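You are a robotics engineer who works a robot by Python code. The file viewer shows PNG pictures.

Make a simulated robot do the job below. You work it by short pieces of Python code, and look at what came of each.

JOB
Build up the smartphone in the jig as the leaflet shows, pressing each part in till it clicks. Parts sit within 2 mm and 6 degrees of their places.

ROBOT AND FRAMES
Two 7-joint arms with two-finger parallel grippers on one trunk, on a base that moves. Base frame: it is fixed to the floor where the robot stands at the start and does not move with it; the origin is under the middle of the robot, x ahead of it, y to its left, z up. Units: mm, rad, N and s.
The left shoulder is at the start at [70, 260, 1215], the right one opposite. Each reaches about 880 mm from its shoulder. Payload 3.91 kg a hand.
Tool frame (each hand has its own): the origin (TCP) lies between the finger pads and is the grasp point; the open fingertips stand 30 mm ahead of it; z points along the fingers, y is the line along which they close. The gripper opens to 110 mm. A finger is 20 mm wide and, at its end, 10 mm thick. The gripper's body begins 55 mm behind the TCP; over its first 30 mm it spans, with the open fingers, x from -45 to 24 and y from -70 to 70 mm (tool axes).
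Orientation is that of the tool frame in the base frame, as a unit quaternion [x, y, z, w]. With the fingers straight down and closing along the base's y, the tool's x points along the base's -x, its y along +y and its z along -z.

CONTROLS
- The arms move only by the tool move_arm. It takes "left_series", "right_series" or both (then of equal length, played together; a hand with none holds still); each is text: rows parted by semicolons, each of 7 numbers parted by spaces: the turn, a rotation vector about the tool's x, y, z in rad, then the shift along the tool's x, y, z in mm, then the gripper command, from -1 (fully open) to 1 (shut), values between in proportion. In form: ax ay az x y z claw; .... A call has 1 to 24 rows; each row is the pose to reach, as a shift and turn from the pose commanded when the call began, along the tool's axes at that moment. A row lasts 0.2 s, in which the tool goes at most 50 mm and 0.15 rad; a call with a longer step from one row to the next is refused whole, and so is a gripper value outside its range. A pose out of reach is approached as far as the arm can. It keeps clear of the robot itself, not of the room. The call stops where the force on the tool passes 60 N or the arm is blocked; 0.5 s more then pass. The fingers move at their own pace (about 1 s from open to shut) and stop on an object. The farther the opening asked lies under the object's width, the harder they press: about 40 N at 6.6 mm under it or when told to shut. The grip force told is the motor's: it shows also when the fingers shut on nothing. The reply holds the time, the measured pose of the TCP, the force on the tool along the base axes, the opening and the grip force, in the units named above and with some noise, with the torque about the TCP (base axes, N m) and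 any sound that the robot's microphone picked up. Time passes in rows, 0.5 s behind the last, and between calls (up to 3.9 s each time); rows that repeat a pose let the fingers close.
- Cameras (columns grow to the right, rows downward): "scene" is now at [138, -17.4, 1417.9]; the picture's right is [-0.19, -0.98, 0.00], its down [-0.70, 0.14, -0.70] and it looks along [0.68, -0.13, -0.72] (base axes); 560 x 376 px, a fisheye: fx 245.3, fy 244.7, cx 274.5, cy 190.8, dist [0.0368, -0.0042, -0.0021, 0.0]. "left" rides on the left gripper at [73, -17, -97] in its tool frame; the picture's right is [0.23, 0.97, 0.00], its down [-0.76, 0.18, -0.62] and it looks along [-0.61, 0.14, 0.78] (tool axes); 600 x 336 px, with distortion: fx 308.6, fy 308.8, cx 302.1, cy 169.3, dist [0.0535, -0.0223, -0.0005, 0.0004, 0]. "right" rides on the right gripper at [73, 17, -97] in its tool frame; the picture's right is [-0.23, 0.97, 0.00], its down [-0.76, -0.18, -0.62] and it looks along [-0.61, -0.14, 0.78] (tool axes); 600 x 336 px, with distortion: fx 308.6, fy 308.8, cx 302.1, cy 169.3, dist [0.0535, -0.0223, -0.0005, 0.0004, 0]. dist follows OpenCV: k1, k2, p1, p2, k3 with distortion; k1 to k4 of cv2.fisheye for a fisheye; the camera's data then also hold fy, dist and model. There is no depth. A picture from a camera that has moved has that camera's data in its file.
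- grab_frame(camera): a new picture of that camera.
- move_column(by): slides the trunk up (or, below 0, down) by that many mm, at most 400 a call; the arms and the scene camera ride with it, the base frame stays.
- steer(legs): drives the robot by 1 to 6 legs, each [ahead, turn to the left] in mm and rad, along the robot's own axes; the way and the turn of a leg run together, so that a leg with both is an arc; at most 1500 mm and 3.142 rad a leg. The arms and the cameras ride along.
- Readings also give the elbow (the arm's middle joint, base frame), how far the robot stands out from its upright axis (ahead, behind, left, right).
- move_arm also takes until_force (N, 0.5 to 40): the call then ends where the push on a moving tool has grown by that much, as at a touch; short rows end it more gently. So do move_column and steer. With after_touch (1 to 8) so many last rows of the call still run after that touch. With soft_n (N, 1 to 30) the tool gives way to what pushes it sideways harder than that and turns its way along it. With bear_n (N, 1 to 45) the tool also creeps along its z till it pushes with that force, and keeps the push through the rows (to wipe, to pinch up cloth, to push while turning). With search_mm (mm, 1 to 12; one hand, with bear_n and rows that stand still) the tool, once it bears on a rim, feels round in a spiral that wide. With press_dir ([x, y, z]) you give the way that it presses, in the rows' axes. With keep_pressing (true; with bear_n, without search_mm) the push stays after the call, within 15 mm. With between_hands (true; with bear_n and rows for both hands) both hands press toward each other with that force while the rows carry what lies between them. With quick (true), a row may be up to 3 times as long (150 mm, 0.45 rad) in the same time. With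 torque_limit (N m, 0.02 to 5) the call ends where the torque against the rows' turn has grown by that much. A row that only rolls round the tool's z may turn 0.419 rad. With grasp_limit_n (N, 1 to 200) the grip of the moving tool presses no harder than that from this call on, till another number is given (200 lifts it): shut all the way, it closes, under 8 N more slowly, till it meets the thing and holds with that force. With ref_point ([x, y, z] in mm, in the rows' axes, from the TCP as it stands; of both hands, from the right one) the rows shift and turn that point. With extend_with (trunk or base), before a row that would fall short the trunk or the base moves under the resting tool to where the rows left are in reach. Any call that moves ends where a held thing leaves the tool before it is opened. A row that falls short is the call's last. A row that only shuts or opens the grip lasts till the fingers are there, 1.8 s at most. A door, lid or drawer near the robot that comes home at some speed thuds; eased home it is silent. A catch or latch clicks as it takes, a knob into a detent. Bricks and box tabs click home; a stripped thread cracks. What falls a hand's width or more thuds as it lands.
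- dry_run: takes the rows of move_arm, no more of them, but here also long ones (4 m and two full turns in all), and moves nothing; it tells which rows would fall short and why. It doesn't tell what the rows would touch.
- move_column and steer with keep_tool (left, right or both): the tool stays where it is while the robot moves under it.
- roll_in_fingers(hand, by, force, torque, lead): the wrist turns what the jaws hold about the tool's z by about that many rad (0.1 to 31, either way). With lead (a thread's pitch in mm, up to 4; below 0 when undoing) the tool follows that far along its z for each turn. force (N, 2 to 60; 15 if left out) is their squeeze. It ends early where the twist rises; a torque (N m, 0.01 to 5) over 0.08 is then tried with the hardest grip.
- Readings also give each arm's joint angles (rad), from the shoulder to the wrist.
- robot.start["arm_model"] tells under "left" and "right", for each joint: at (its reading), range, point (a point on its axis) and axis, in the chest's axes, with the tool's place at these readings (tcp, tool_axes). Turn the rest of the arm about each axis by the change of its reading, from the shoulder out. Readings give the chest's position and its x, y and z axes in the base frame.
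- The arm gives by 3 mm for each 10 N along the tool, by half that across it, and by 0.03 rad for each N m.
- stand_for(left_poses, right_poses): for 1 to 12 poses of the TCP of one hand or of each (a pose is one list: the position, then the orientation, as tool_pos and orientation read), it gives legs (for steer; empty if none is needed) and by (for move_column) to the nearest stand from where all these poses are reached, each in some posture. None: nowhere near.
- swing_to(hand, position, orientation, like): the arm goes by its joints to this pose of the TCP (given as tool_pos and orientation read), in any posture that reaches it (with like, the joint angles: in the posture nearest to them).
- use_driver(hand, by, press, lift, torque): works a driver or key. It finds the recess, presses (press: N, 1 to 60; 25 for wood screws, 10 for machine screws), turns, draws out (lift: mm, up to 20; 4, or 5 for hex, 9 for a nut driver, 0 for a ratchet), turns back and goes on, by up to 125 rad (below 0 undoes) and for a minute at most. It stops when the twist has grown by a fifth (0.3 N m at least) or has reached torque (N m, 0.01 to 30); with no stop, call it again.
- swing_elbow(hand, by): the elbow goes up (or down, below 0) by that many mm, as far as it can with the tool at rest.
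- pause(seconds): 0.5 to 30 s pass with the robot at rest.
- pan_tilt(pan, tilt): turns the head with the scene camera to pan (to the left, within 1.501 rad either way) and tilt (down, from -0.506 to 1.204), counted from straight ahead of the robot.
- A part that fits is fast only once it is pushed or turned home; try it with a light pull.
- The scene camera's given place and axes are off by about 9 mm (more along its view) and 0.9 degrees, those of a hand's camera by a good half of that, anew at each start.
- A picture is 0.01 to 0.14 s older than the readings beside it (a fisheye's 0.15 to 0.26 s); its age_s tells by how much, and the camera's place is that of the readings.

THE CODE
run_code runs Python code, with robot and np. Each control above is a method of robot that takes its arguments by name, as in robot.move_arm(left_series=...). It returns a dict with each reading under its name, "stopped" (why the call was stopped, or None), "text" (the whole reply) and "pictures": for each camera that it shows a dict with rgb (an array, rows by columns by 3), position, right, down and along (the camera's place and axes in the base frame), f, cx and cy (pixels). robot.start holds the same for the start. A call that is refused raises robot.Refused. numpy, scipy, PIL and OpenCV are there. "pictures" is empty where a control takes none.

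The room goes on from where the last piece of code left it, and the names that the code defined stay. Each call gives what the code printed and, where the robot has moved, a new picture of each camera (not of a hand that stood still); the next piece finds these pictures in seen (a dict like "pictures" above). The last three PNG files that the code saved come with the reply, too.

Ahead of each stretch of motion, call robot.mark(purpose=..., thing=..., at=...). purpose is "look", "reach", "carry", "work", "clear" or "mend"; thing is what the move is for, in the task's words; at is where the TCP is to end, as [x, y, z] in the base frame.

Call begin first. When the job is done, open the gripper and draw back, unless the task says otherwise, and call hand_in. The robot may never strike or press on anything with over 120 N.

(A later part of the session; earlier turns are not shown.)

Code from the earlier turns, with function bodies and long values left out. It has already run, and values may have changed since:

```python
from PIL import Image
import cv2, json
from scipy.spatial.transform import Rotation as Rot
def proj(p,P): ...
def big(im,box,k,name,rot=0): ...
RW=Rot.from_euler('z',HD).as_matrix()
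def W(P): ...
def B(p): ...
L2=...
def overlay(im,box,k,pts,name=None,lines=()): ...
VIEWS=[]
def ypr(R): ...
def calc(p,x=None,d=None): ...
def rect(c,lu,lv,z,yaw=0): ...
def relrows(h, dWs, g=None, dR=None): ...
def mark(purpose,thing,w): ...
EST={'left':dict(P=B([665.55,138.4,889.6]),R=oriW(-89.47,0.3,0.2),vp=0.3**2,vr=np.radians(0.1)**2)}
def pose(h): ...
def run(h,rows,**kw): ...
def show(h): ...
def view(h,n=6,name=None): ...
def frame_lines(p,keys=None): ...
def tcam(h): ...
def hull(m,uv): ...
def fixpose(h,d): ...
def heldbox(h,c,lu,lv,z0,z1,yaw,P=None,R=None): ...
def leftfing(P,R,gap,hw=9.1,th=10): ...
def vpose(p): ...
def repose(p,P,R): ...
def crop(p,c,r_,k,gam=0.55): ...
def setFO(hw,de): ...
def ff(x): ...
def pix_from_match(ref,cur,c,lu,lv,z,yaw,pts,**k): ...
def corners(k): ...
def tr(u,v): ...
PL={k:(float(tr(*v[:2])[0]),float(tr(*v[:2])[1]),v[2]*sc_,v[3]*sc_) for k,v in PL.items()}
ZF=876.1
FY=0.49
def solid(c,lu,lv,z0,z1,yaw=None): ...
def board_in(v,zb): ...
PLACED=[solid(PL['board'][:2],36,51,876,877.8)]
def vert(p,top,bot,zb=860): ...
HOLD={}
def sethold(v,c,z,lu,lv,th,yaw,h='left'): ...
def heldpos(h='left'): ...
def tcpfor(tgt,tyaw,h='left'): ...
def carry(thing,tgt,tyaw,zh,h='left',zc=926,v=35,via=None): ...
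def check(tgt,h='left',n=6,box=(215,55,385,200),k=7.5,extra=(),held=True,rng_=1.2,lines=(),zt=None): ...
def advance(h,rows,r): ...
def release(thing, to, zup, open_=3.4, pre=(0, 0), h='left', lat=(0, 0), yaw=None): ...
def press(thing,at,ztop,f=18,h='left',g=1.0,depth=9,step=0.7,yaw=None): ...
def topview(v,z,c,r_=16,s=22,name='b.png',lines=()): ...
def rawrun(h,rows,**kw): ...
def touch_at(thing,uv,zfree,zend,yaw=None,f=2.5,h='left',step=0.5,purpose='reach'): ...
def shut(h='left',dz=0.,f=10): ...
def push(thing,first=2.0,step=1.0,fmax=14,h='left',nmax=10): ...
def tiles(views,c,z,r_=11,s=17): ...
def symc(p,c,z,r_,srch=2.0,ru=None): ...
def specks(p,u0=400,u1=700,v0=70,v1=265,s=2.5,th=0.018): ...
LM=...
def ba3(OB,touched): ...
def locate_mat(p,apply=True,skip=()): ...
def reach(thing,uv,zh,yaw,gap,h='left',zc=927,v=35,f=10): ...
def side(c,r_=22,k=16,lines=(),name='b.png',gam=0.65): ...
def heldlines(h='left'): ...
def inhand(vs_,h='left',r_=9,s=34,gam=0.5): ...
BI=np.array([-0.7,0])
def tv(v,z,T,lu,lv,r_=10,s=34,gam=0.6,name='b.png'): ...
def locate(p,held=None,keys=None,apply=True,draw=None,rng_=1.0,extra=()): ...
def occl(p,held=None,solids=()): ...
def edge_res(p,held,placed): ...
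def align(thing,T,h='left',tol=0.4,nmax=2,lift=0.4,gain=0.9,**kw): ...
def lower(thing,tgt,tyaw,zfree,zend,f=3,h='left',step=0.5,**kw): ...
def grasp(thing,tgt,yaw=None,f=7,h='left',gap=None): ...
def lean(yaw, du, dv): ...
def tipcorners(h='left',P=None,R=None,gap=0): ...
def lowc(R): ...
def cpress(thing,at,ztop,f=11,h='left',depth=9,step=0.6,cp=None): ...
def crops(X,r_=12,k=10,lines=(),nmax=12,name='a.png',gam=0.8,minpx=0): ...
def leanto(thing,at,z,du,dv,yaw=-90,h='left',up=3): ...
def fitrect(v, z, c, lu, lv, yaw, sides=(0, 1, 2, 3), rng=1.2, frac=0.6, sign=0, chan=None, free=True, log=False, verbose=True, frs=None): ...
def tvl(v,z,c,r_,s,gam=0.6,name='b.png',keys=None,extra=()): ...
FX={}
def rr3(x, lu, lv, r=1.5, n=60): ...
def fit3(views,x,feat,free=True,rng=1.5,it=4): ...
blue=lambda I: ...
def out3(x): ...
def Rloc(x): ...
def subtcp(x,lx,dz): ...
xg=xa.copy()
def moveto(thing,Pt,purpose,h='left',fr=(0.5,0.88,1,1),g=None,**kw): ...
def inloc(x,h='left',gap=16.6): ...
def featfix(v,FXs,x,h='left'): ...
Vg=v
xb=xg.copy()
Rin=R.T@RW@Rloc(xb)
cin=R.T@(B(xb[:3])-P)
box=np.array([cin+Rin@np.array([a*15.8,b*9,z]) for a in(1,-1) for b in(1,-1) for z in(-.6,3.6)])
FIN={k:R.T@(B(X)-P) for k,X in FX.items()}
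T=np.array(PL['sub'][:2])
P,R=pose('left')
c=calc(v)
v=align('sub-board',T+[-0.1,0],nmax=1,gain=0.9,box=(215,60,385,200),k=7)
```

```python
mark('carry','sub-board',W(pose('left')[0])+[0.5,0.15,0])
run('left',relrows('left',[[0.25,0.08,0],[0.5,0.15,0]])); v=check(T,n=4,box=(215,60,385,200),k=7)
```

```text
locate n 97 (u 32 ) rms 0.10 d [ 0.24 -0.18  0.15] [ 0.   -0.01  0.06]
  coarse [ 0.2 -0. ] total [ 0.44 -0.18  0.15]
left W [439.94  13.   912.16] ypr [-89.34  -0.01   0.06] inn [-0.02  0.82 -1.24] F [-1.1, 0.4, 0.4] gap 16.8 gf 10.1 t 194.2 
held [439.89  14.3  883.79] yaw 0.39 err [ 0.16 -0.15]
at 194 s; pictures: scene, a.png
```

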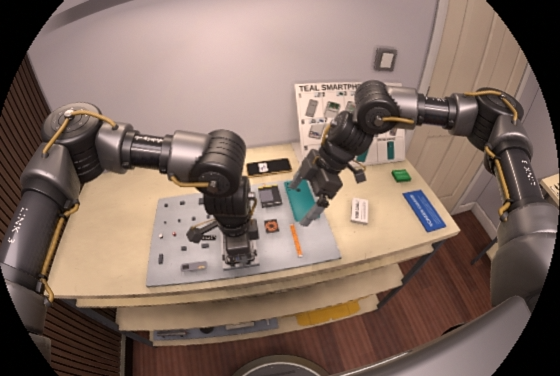

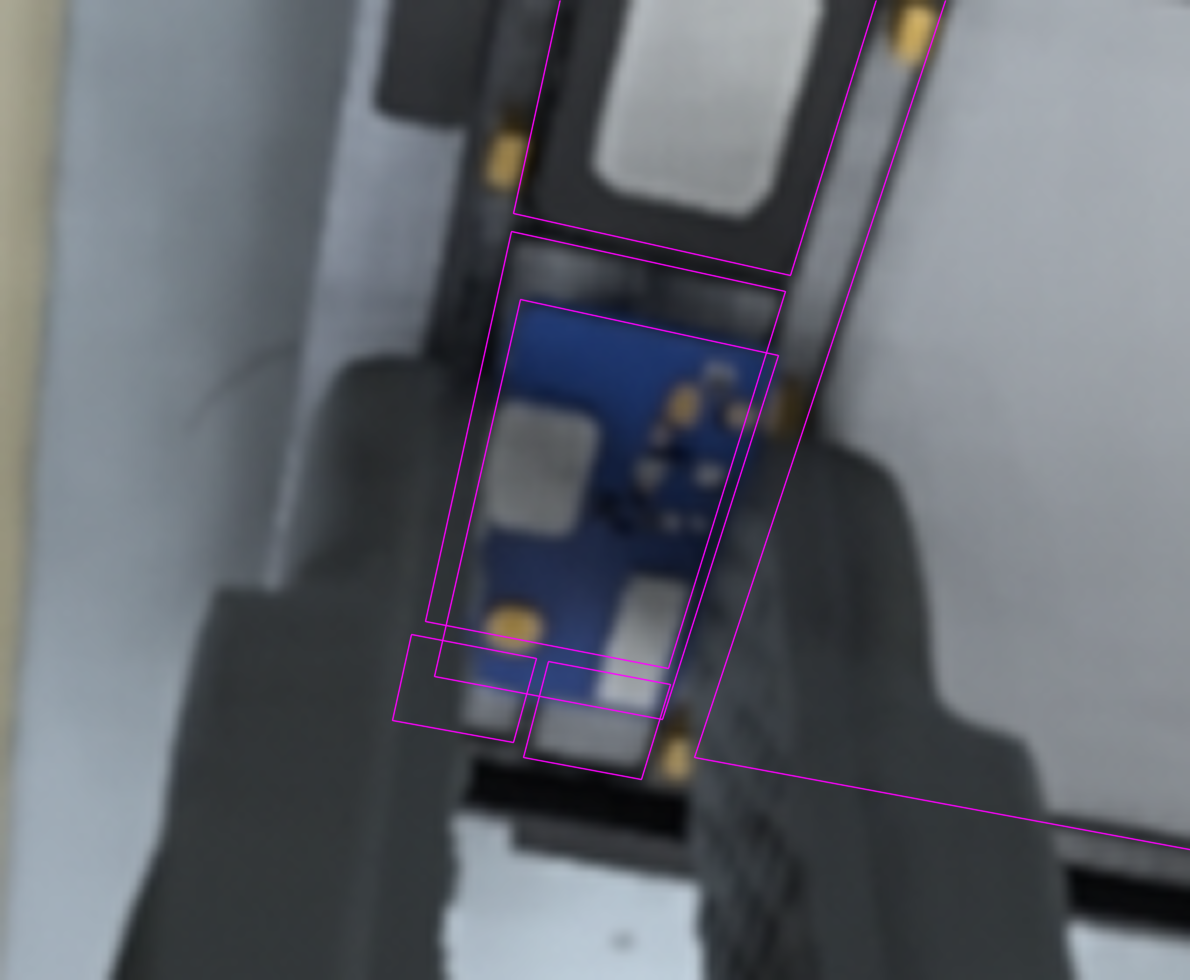

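```python
release('sub-board',(441,13),889,open_=4.0)
v=check(T,held=False,box=(215,50,385,190),k=7,extra=[solid(T,17,30,876,877.5),solid((434.5,19.6),7.5,9,876,880.5)])
_=tv(v,877.3,T,16.8,30,r_=15,s=28,gam=0.6)
```

```text
left W [440.99  13.39 918.94] ypr [-89.38  -0.02   0.04] inn [-0.07  2.05 -0.29] F [0.4, 0.0, 0.3] gap 20.6 gf 0.0 t 195.8 
locate n 98 (u 37 ) rms 0.12 d [-0.25  0.17  0.71] [ 0.   -0.    0.03]
  coarse [ 0.2 -0.4] total [-0.05 -0.23  0.71]
left W [440.93  13.17 919.65] ypr [-89.35  -0.02   0.04] inn [-0.07  2.05 -0.29] F [0.4, 0.0, 0.3] gap 20.6 gf 0.0 t 195.8
at 196 s; pictures: scene, left, a.png, b.png
```

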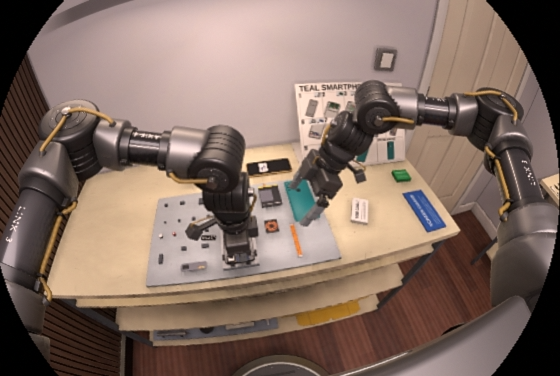

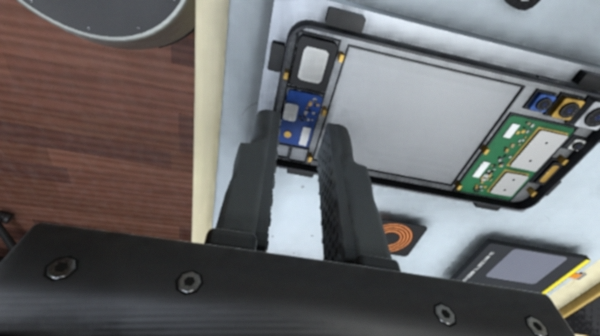

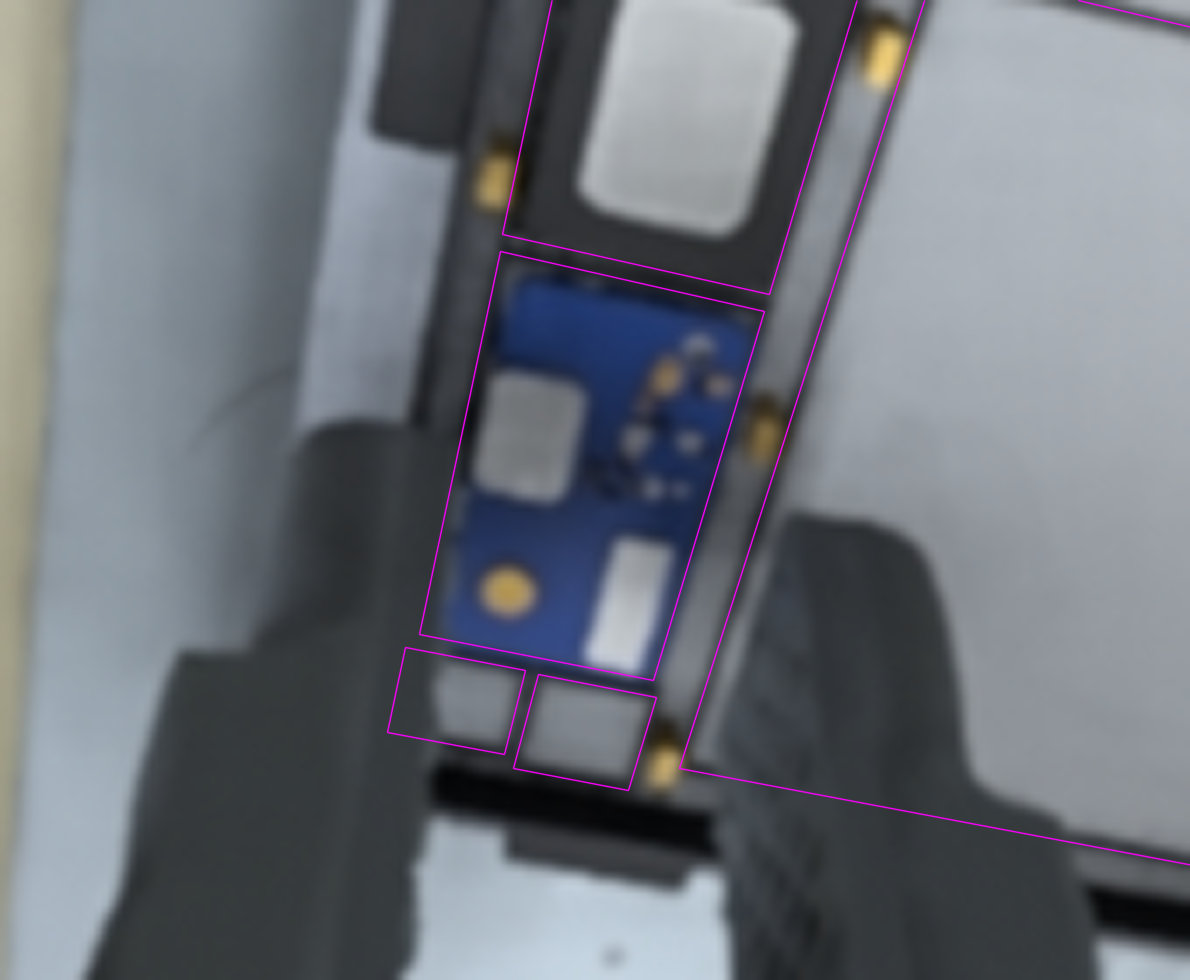

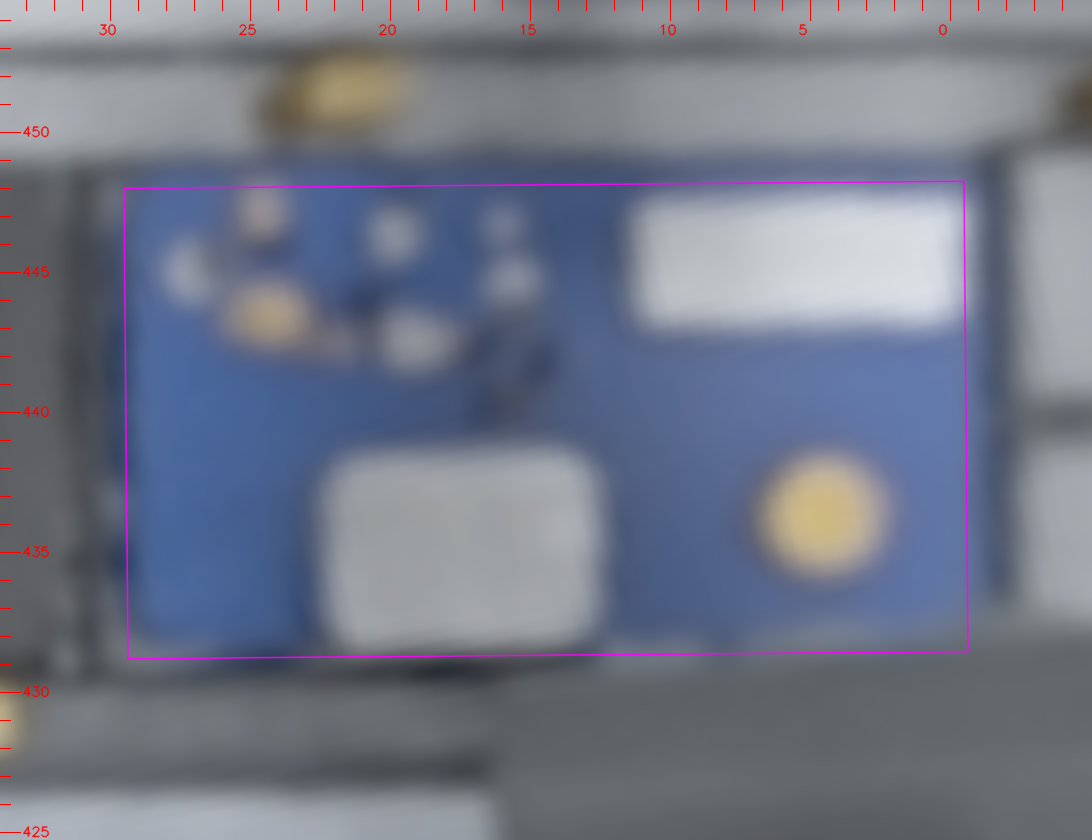

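```python
PLACED.append(solid(T,17,30,876,877.5)); PLACED.append(solid((434.5,19.6),7.5,9,876,880.3))
r=press('sub-board',(442.4,10.0),880.0,f=11,depth=12,step=0.6); print(r.get('heard'))
v=view('left',6); locate(v); show('left'); EST['left']['vp']=.3**2
c=calc(v); overlay(np.clip((v['f32']/255)**0.6*255,0,255).astype(np.uint8),(215,50,385,190),7,[],'a.png',lines=frame_lines(v)+[proj(c,tipcorners())])
_=side([440,14,879],lines=[tipcorners()])
```

```text
>> heard: snap
left W [442.35  10.05 908.52] ypr [-89.35  -0.02   0.04] inn [-0.21  0.23  1.37] F [-0.5, 0.2, 1.5] gap 0.0 gf 15.8 t 200.7 STOP stopped in row 18 (left hand): the force on the tool changed
snap
locate n 103 (u 34 ) rms 0.10 d [-0.45  0.27  0.93] [ 0.05 -0.01  0.01]
  coarse [ 0.3 -0.3] total [-0.15 -0.03  0.93]
left W [442.21  10.02 909.45] ypr [-89.34   0.03   0.05] inn [-0.21  0.23  1.37] F [-0.5, 0.2, 1.5] gap 0.0 gf 15.8 t 200.7 STOP stopped in row 18 (left hand): the force on the tool changed
at 201 s; pictures: scene, left, a.png, b.png
```

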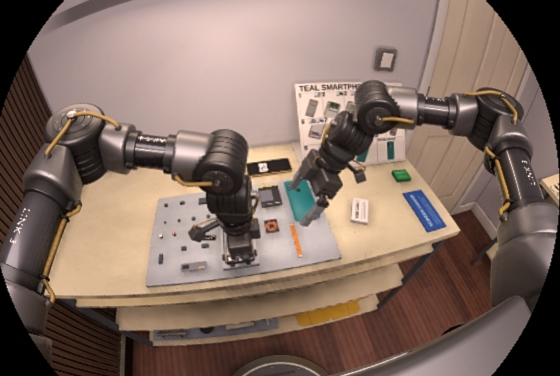

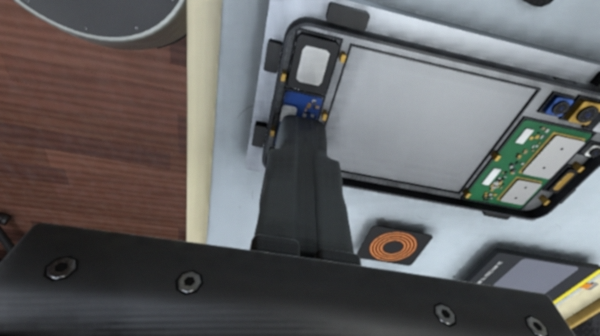

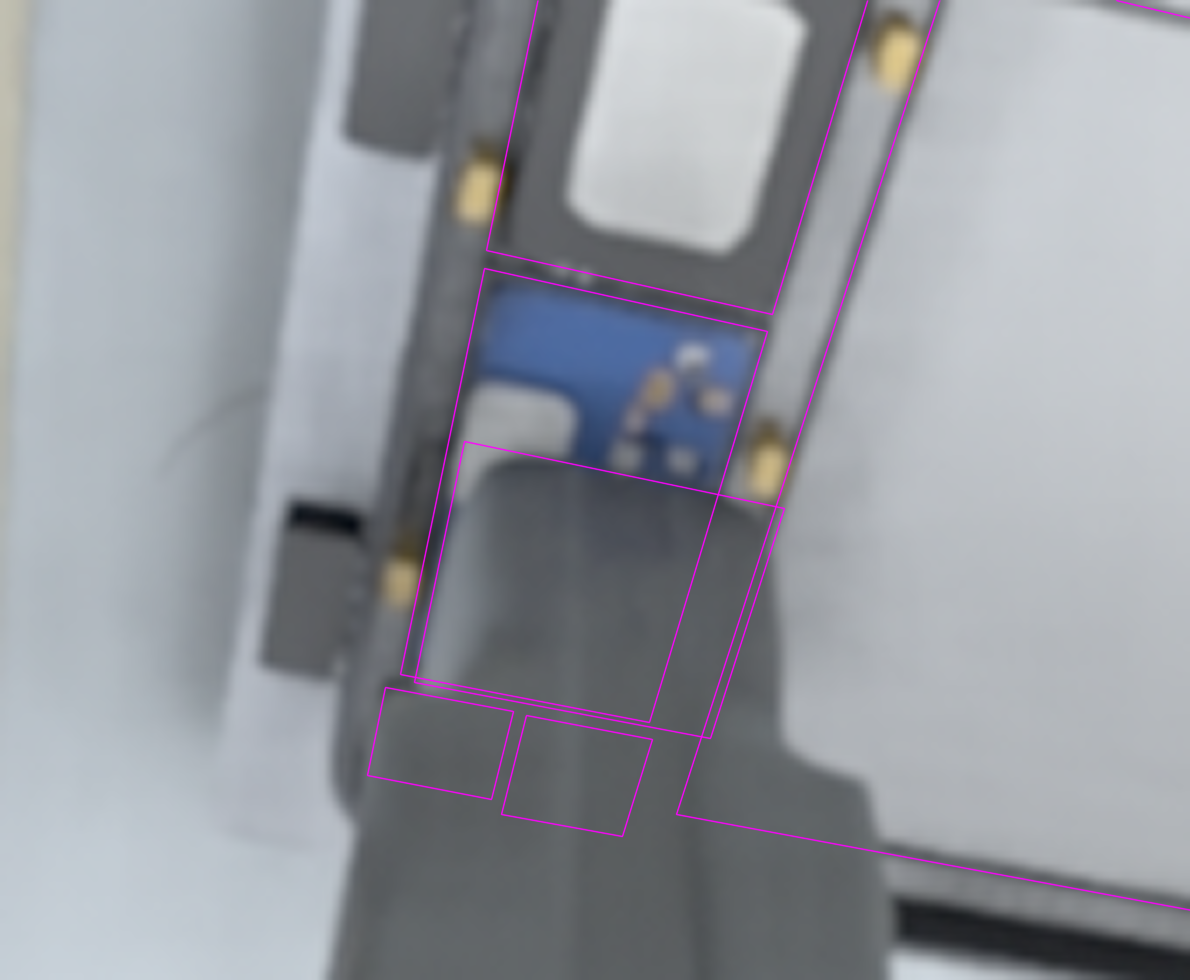

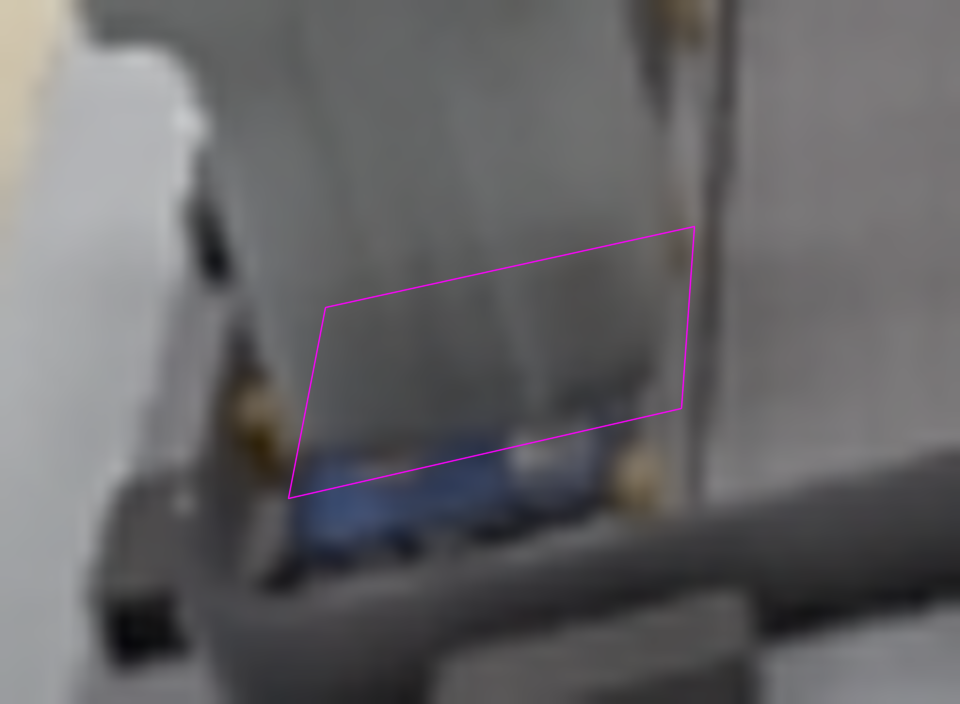

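```python
sel=[]
for i,p in enumerate(VIEWS):
    c=calc(p); X=np.array((440,-7,876.)); d=X-c['position']; uv=proj(c,[X])[0]
    if d@c['along']>0 and 15<uv[0]<585 and 15<uv[1]<321 and np.linalg.norm(d)<215 and 'd' in p and not occl(p)[int(uv[1]),int(uv[0])]: sel.append(i); print(i,p['hand'],round(np.linalg.norm(d)),c['position'])
def tile(ids,z,c,r_,s,lines,name='a.png',w=3,gam=0.6):
    ims=[]
    for i in ids:
        p=VIEWS[i]; q=dict(p); q['rgb']=np.clip((p['f32']/255)**gam*255,0,255).astype(np.uint8)
        a=topview(q,z,c,r_=r_,s=s,name=None,lines=lines).copy(); cv2.putText(a,str(i),(40,a.shape[0]-10),0,0.7,(0,255,0),2); ims.append(a)
    while len(ims)%w: ims.append(np.zeros_like(ims[0]))
    Image.fromarray(np.vstack([np.hstack(ims[i:i+w]) for i in range(0,len(ims),w)])).save(name)
```

```text
2 right 184 [ 476.69  -76.32 1042.2 ]
8 left 210 [ 541.39  114.19 1014.44]
9 left 207 [ 543.21  114.1  1008.03]
11 left 206 [ 542.58  114.11 1008.03]
12 left 203 [ 541.03  113.75 1003.51]
13 left 203 [ 541.79  114.39 1003.42]
14 left 204 [ 541.91   99.56 1016.91]
15 left 189 [ 538.53   91.73 1002.82]
18 left 213 [ 551.02  113.37 1012.98]
19 left 214 [ 550.96  113.43 1013.25]
20 left 208 [ 551.27  114.04 1003.57]
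21 left 207 [ 551.59  102.79 1011.98]
22 left 202 [ 551.03  103.04 1004.02]
24 left 202 [ 551.09  103.18 1004.35]
25 left 212 [ 552.03  115.19 1008.49]
26 left 208 [ 550.48  114.16 1004.05]
27 left 209 [ 550.33  114.29 1005.81]
30 left 196 [ 549.88   80.46 1013.04]
32 left 196 [ 550.24   79.48 1012.57]
33 left 189 [ 531.49   85.46 1013.09]
34 left 182 [ 530.74   85.27 1004.2 ]
37 left 213 [ 532.79  126.73 1013.64]
39 left 206 [ 532.32  126.56 1003.42]
41 left 212 [ 531.81  125.84 1014.05]
42 left 207 [ 532.17  125.11 1006.19]
49 left 214 [ 545.4   125.16 1006.87]
50 left 215 [ 546.96  124.83 1007.7 ]
74 left 213 [578.   110.24 988.23]
94 left 169 [ 421.55   90.76 1013.03]
95 left 165 [ 422.62   89.82 1008.11]
96 left 165 [ 421.25   90.57 1008.33]
97 left 165 [ 422.16   90.69 1008.26]
98 left 171 [ 423.19   90.87 1015.75]
at 201 s; pictures: none, as the robot has not moved
```

```python
Ls=[rect(PL[k][:2],PL[k][2],PL[k][3],ZF,FY) for k in('motor','red','sub')]
tile([2,98,34,39],ZF+0.2,(440,-6),13,20,Ls,w=2,gam=0.7)
o=crops((547.2,204.0,871.3),r_=15,k=10,nmax=8,name='b.png')
for d,i,uv in o: print(i,round(d),uv,calc(VIEWS[i])['position'])
big(L2['rgb'],(40,45,130,150),10,'c.png')
```

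```text
93 140 [459.4  121.48] [589.53 305.05 958.85]
92 141 [460.83 119.02] [588.74 305.15 959.82]
36 144 [187.88  91.3 ] [581.52 269.76 994.52]
85 148 [428.95 103.76] [478.54 250.66 993.92]
91 150 [453.91 108.14] [591.32 307.99 969.6 ]
35 150 [192.95  83.56] [ 580.63  269.6  1002.36]
84 157 [420.42  98.7 ] [ 477.82  253.04 1003.88]
77 169 [190.57 175.38] [580.52 316.39 993.28]
at 201 s; pictures: a.png, b.png, c.png
```

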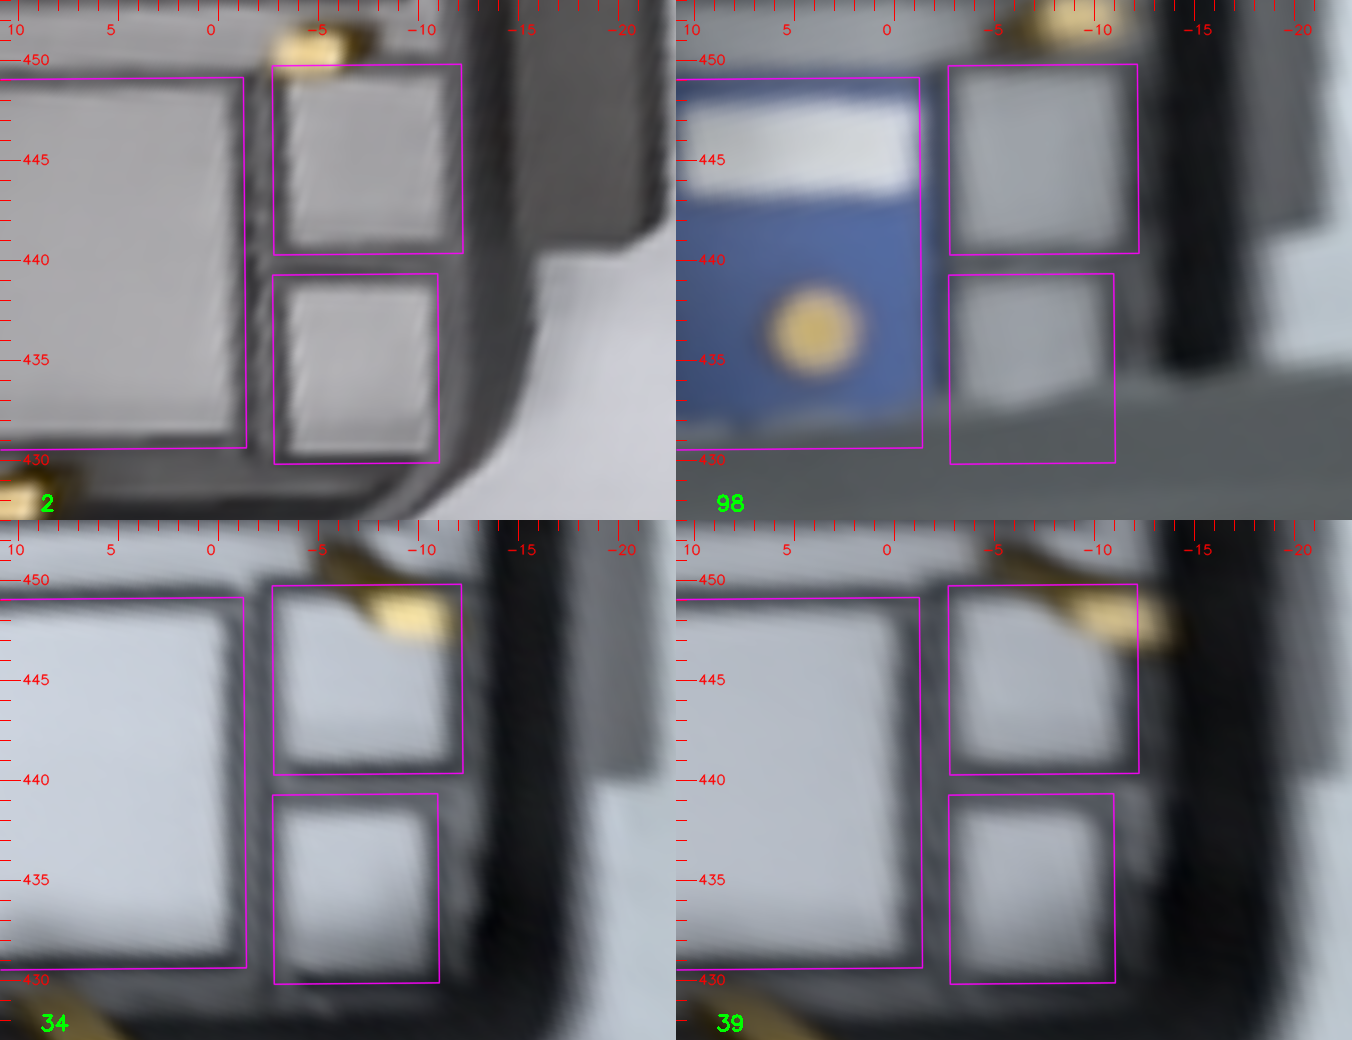

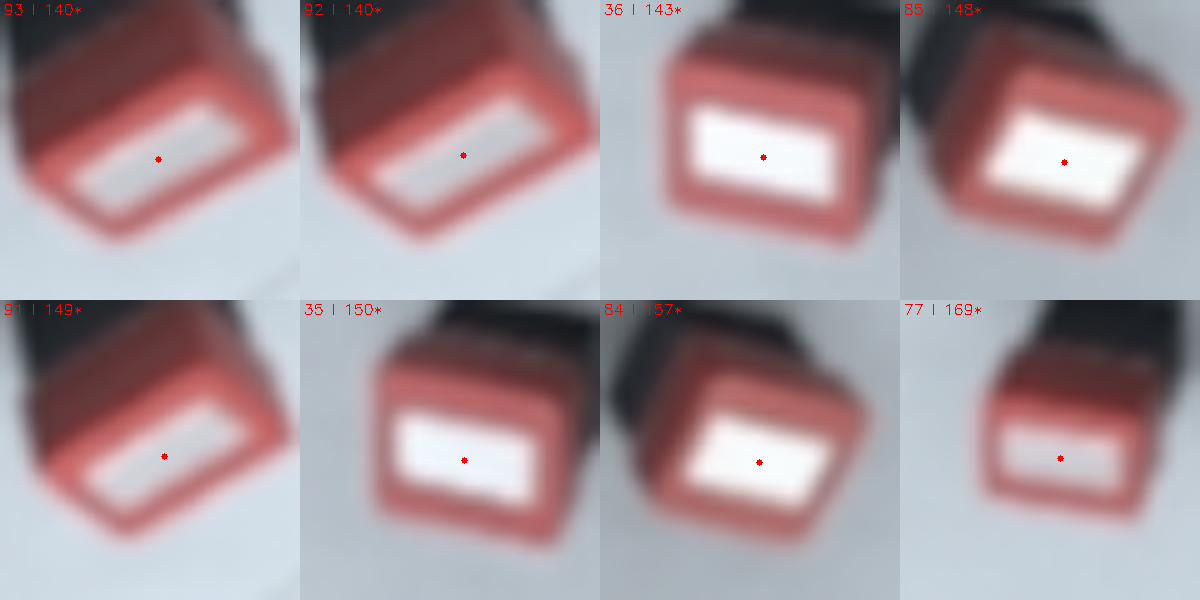

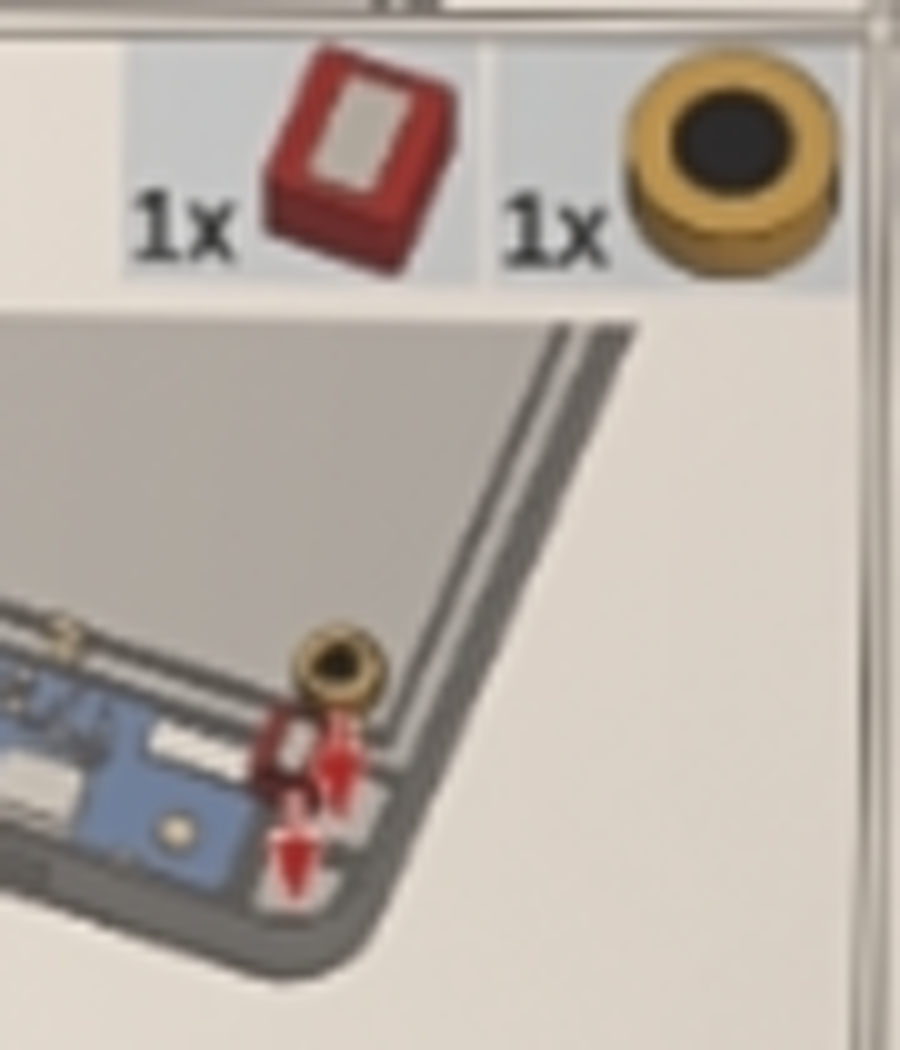

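```python
PL['motor']=(445.08,-7.42,9.46,9.46)
reach('red part',(547.2,204.0),908,-89.5,17,f=7)
v=view('left',8,'rd1'); locate_mat(v); show('left'); Vp=v
redf=(1,-1,0)
for i in (36,35,85,84,len(VIEWS)-1): x=fitrect(VIEWS[i],871.3,(547.2,204.0),5.6,3.3,0,sign=1,chan=(0,.5,.5),frac=0.5,rng=0.9)
_=tv(v,871.2,(547.2,204.0),7.8,6.6,gam=0.8)
```

```text
left W [547.65 204.93 906.65] ypr [-89.6   -0.17  -0.  ] inn [ 0.66  1.36 -1.99] F [0.8, -0.1, 0.0] gap 17.0 gf 0.0 t 202.9 
mat fix: dust 9 marks 1 rms 0.16 d [ 0.04 -0.2  -0.14] [-0.07  0.05  0.1 ] sd [0.11 0.11 0.11]
left W [547.68 204.72 906.51] ypr [-89.51  -0.23  -0.05] inn [ 0.66  1.36 -1.99] F [0.8, -0.1, 0.0] gap 17.0 gf 0.0 t 202.9 
rect c [547.23 204.15] yaw 0.17 size [5.72 3.13] n [4 4 4 4] rms 0.01
rect c [547.29 204.14] yaw -0.15 size [5.71 3.15] n [4 4 4 4] rms 0.02
rect c [547.05 204.06] yaw 0.86 size [6.02 3.2 ] n [4 4 4 4] rms 0.02
rect c [547.06 203.99] yaw 1.17 size [5.99 3.21] n [4 4 4 4] rms 0.03
rect c [547.18 204.07] yaw 0.50 size [5.67 3.34] n [4 4 4 4] rms 0.02
at 203 s; pictures: scene, left, b.png
```

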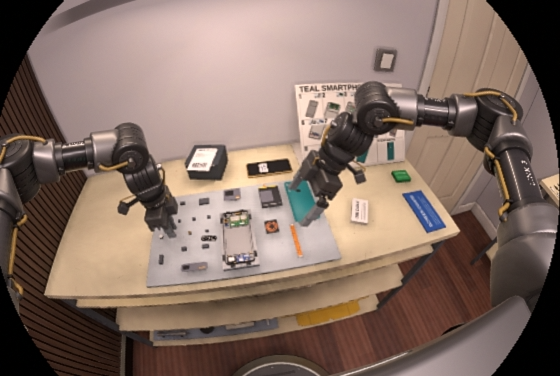

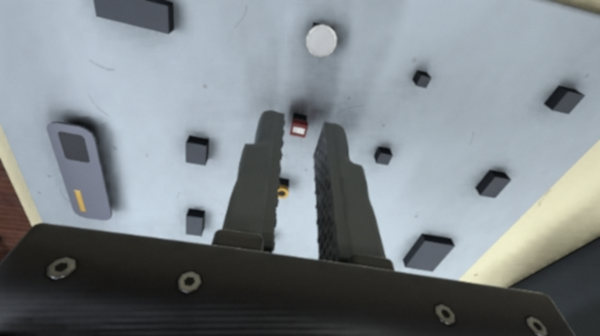

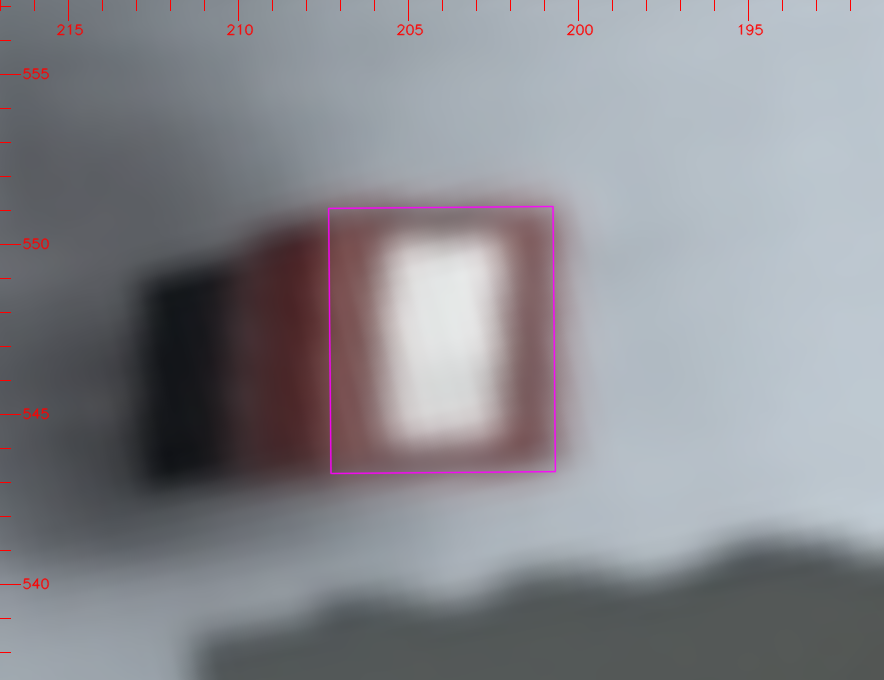

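```python
LM.pop('red',None)
grasp('red part',(547.2,204.05,899.8),f=7)
v=view('left',8,'rd2'); locate_mat(v); show('left'); Vg=v
x=fitrect(v,871.3,(547.2,204.0),5.7,3.3,0,sign=1,chan=(0,.5,.5),frac=0.5,rng=1.1)
_=tv(v,871.2,(547.2,204.0),7.8,6.6,gam=0.6)
```

```text
left W [547.21 204.08 899.96] ypr [-89.53  -0.24  -0.06] inn [0.04 0.16 0.86] F [0.3, -0.7, 0.4] gap 6.8 gf 20.3 t 204.8 
mat fix: dust 7 marks 0 rms 0.16 d [-0.63 -0.01  0.41] [-0.02  0.02  0.07] sd [0.11 0.12 0.16]
left W [546.58 204.07 900.37] ypr [-89.47  -0.26  -0.08] inn [0.04 0.16 0.86] F [0.3, -0.7, 0.4] gap 6.8 gf 20.3 t 204.8 
rect c [546.89 203.35] yaw 0.17 size [4.76 3.29] n [2 4 4 4] rms 0.02
at 205 s; pictures: scene, left, b.png
```

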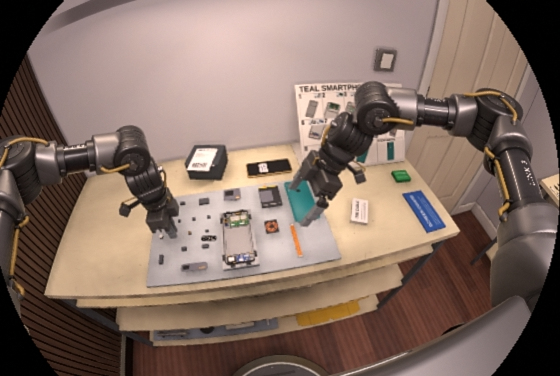

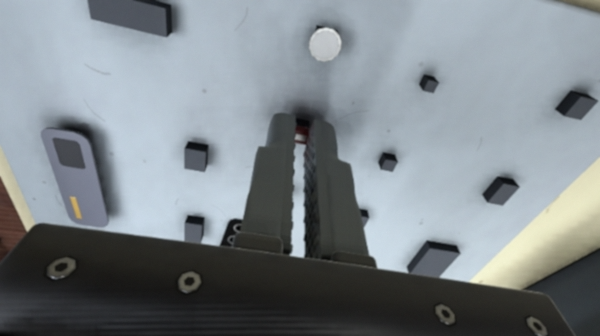

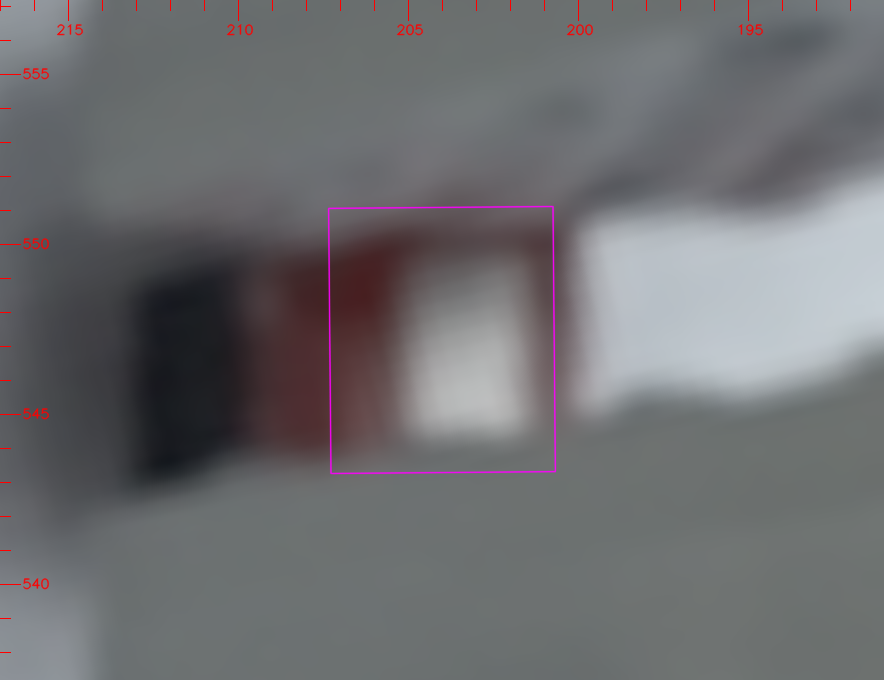

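```python
sethold(Vg,(546.6,204.0),872.4,7.8,6.6,4.5,0.5)
T=np.array([434.52,-6.9])
carry('red part',T+[-0.2,0.5],FY,917,zc=927)
v=check(T,box=(230,70,370,185),k=8.5)
hp,hy=heldpos()
vs=side([434.5,-7,886],r_=18,k=20,lines=[rect(hp[:2],7.8,6.6,hp[2]-4.5,hy),rect(hp[:2],7.8,6.6,hp[2],hy),tipcorners(gap=6.8)])
inhand([Vg,v])
```

```text
in hand [ 0.06  0.06 27.97] rel yaw 89.97
left W [434.75  -6.53 916.1 ] ypr [-89.49   0.14  -0.02] inn [ 0.74 -0.1  -1.36] F [0.2, -0.6, 0.2] gap 6.8 gf 20.4 t 207.2 
locate n 108 (u 41 ) rms 0.10 d [ 0.4  -0.16 -0.11] [ 0.08 -0.01  0.02]
  coarse [-1.  -0.5] total [-0.6  -0.66 -0.11]
left W [434.14  -7.18 915.98] ypr [-89.47   0.22  -0.01] inn [ 0.74 -0.1  -1.36] F [0.2, -0.6, 0.2] gap 6.8 gf 20.4 t 207.2 
held [434.2   -7.02 888.01] yaw 0.50 err [-0.32 -0.12]
at 207 s; pictures: scene, left, a.png, b.png, c.png
```

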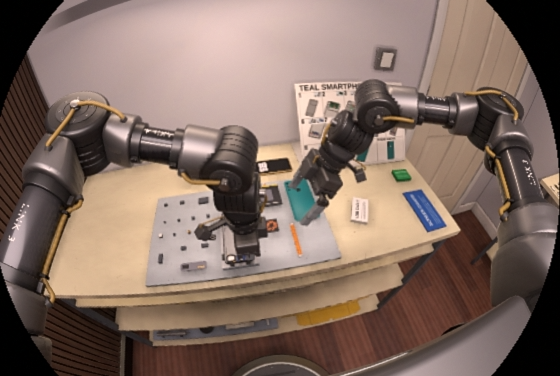

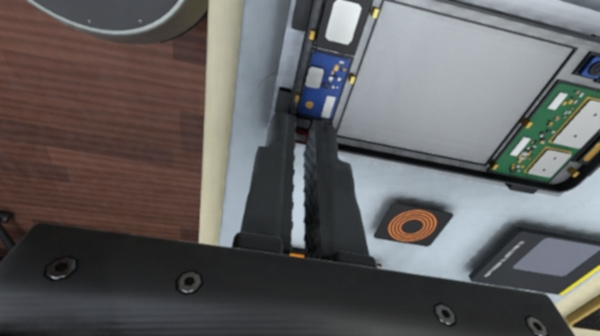

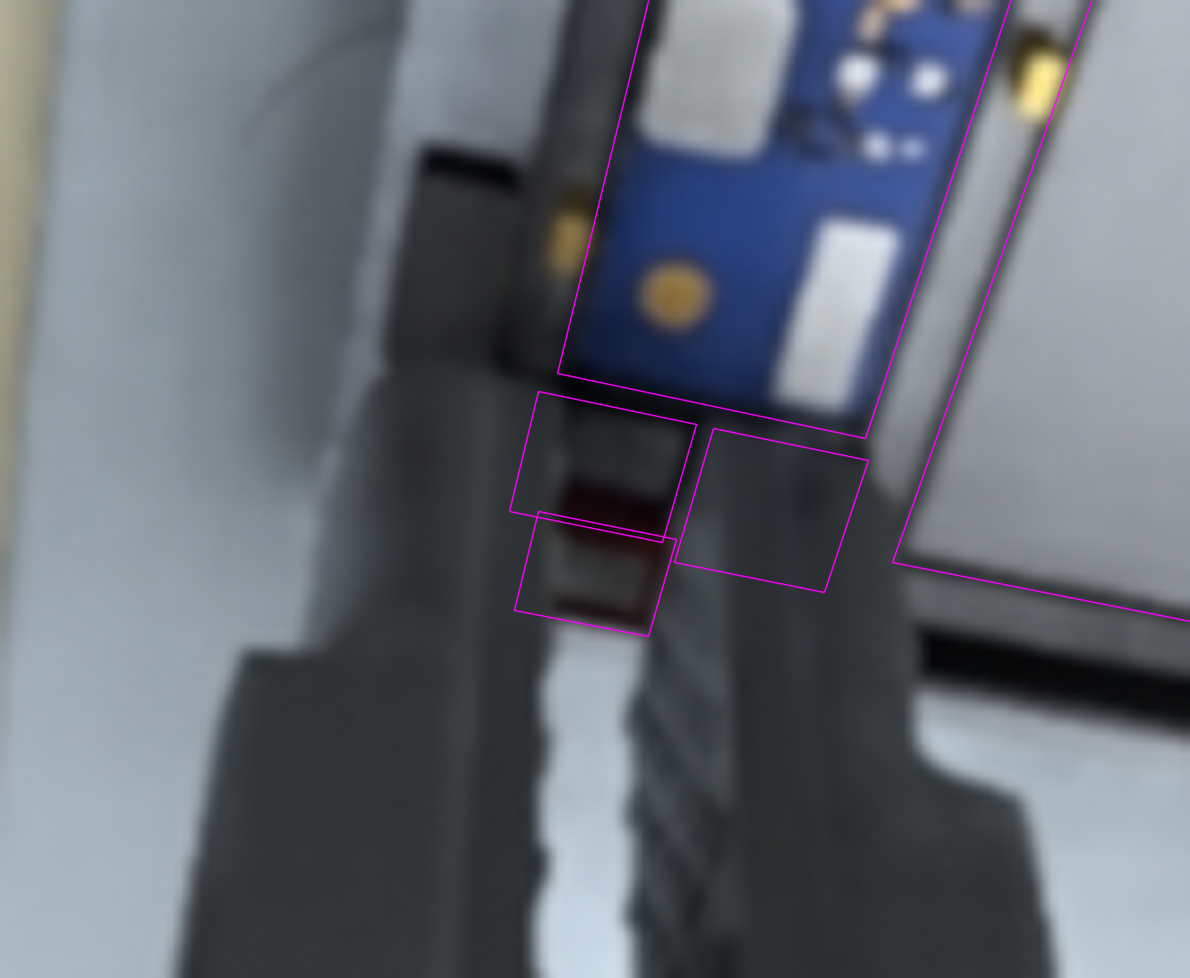

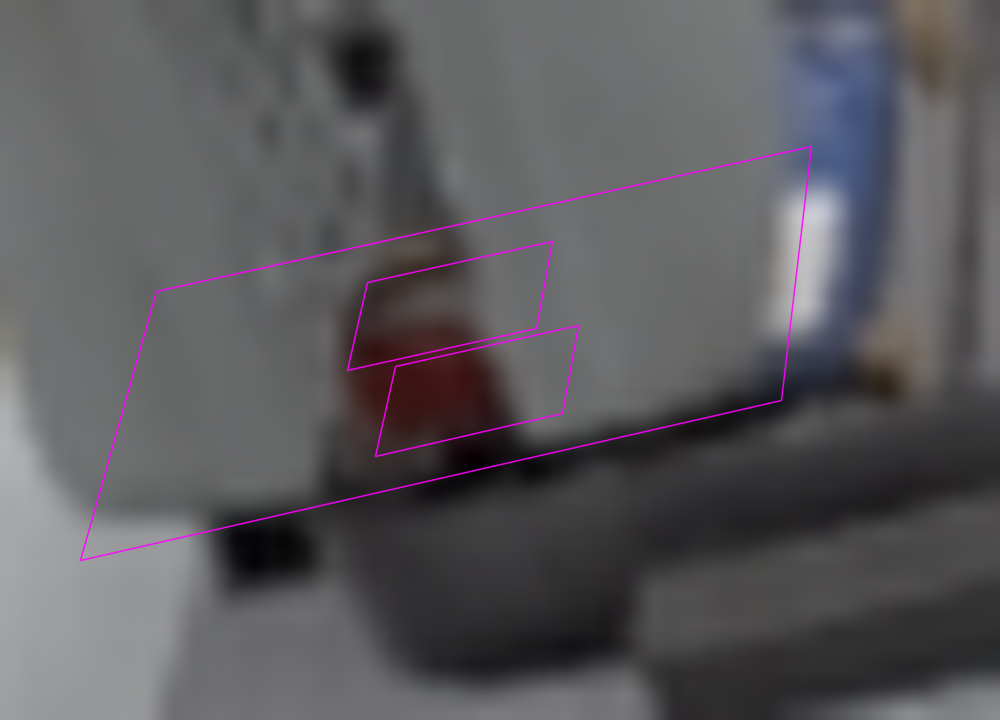

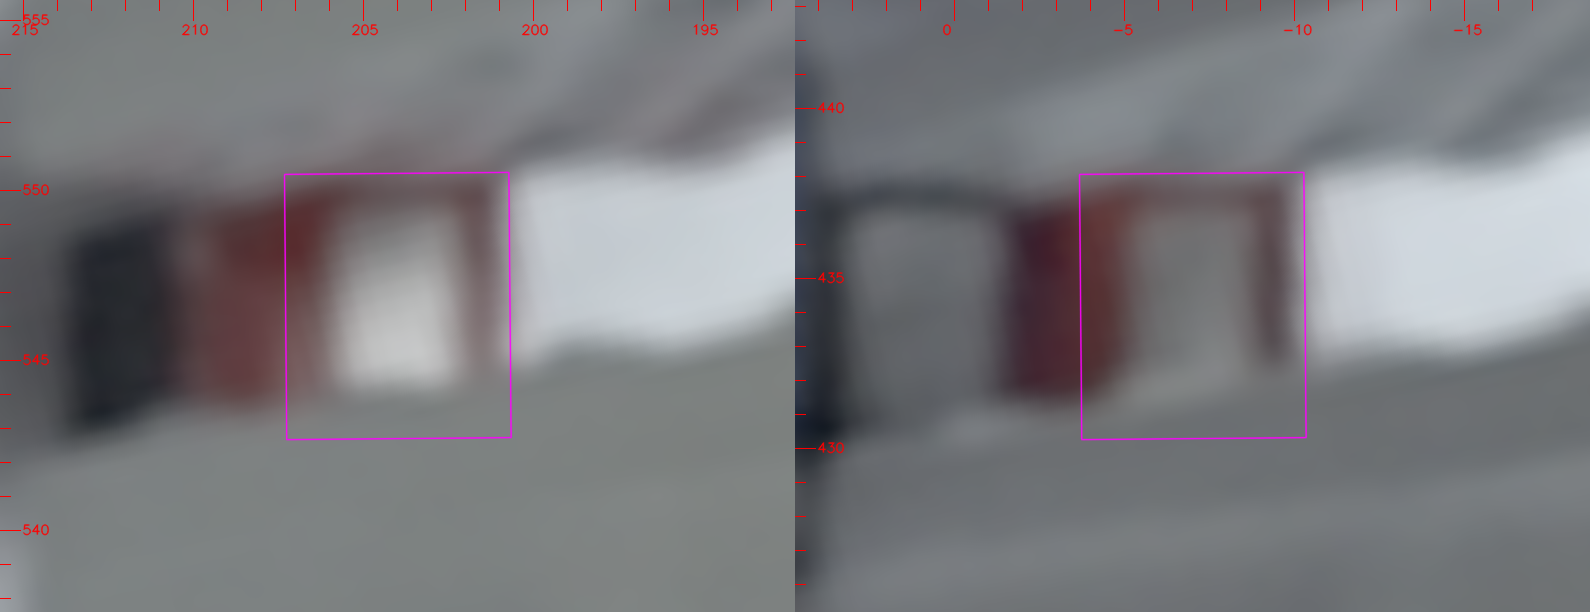

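```python
lower('red part',T+[-0.25,0.2],FY,883.3,879.5,f=2.5)
v=check(T,box=(230,70,370,185),k=8.5)
```

```text
left W [434.31  -6.66 911.75] ypr [-89.49   0.21  -0.01] inn [ 0.55  1.13 -0.16] F [-0.2, -0.1, 0.4] gap 6.8 gf 19.9 t 209.0 STOP stopped in row 6 (left hand): the force on the tool changed 
locate n 111 (u 46 ) rms 0.09 d [0.01 0.15 0.44] [ 0.01 -0.02 -0.02]
  coarse [ 0.4 -0. ] total [0.41 0.15 0.44]
left W [434.73  -6.51 912.19] ypr [-89.5    0.22   0.01] inn [ 0.55  1.13 -0.16] F [-0.2, -0.1, 0.4] gap 6.8 gf 19.9 t 209.0 STOP stopped in row 6 (left hand): the force on the tool changed 
held [434.79  -6.35 884.21] yaw 0.46 err [0.27 0.55]
at 209 s; pictures: scene, left, a.png
```

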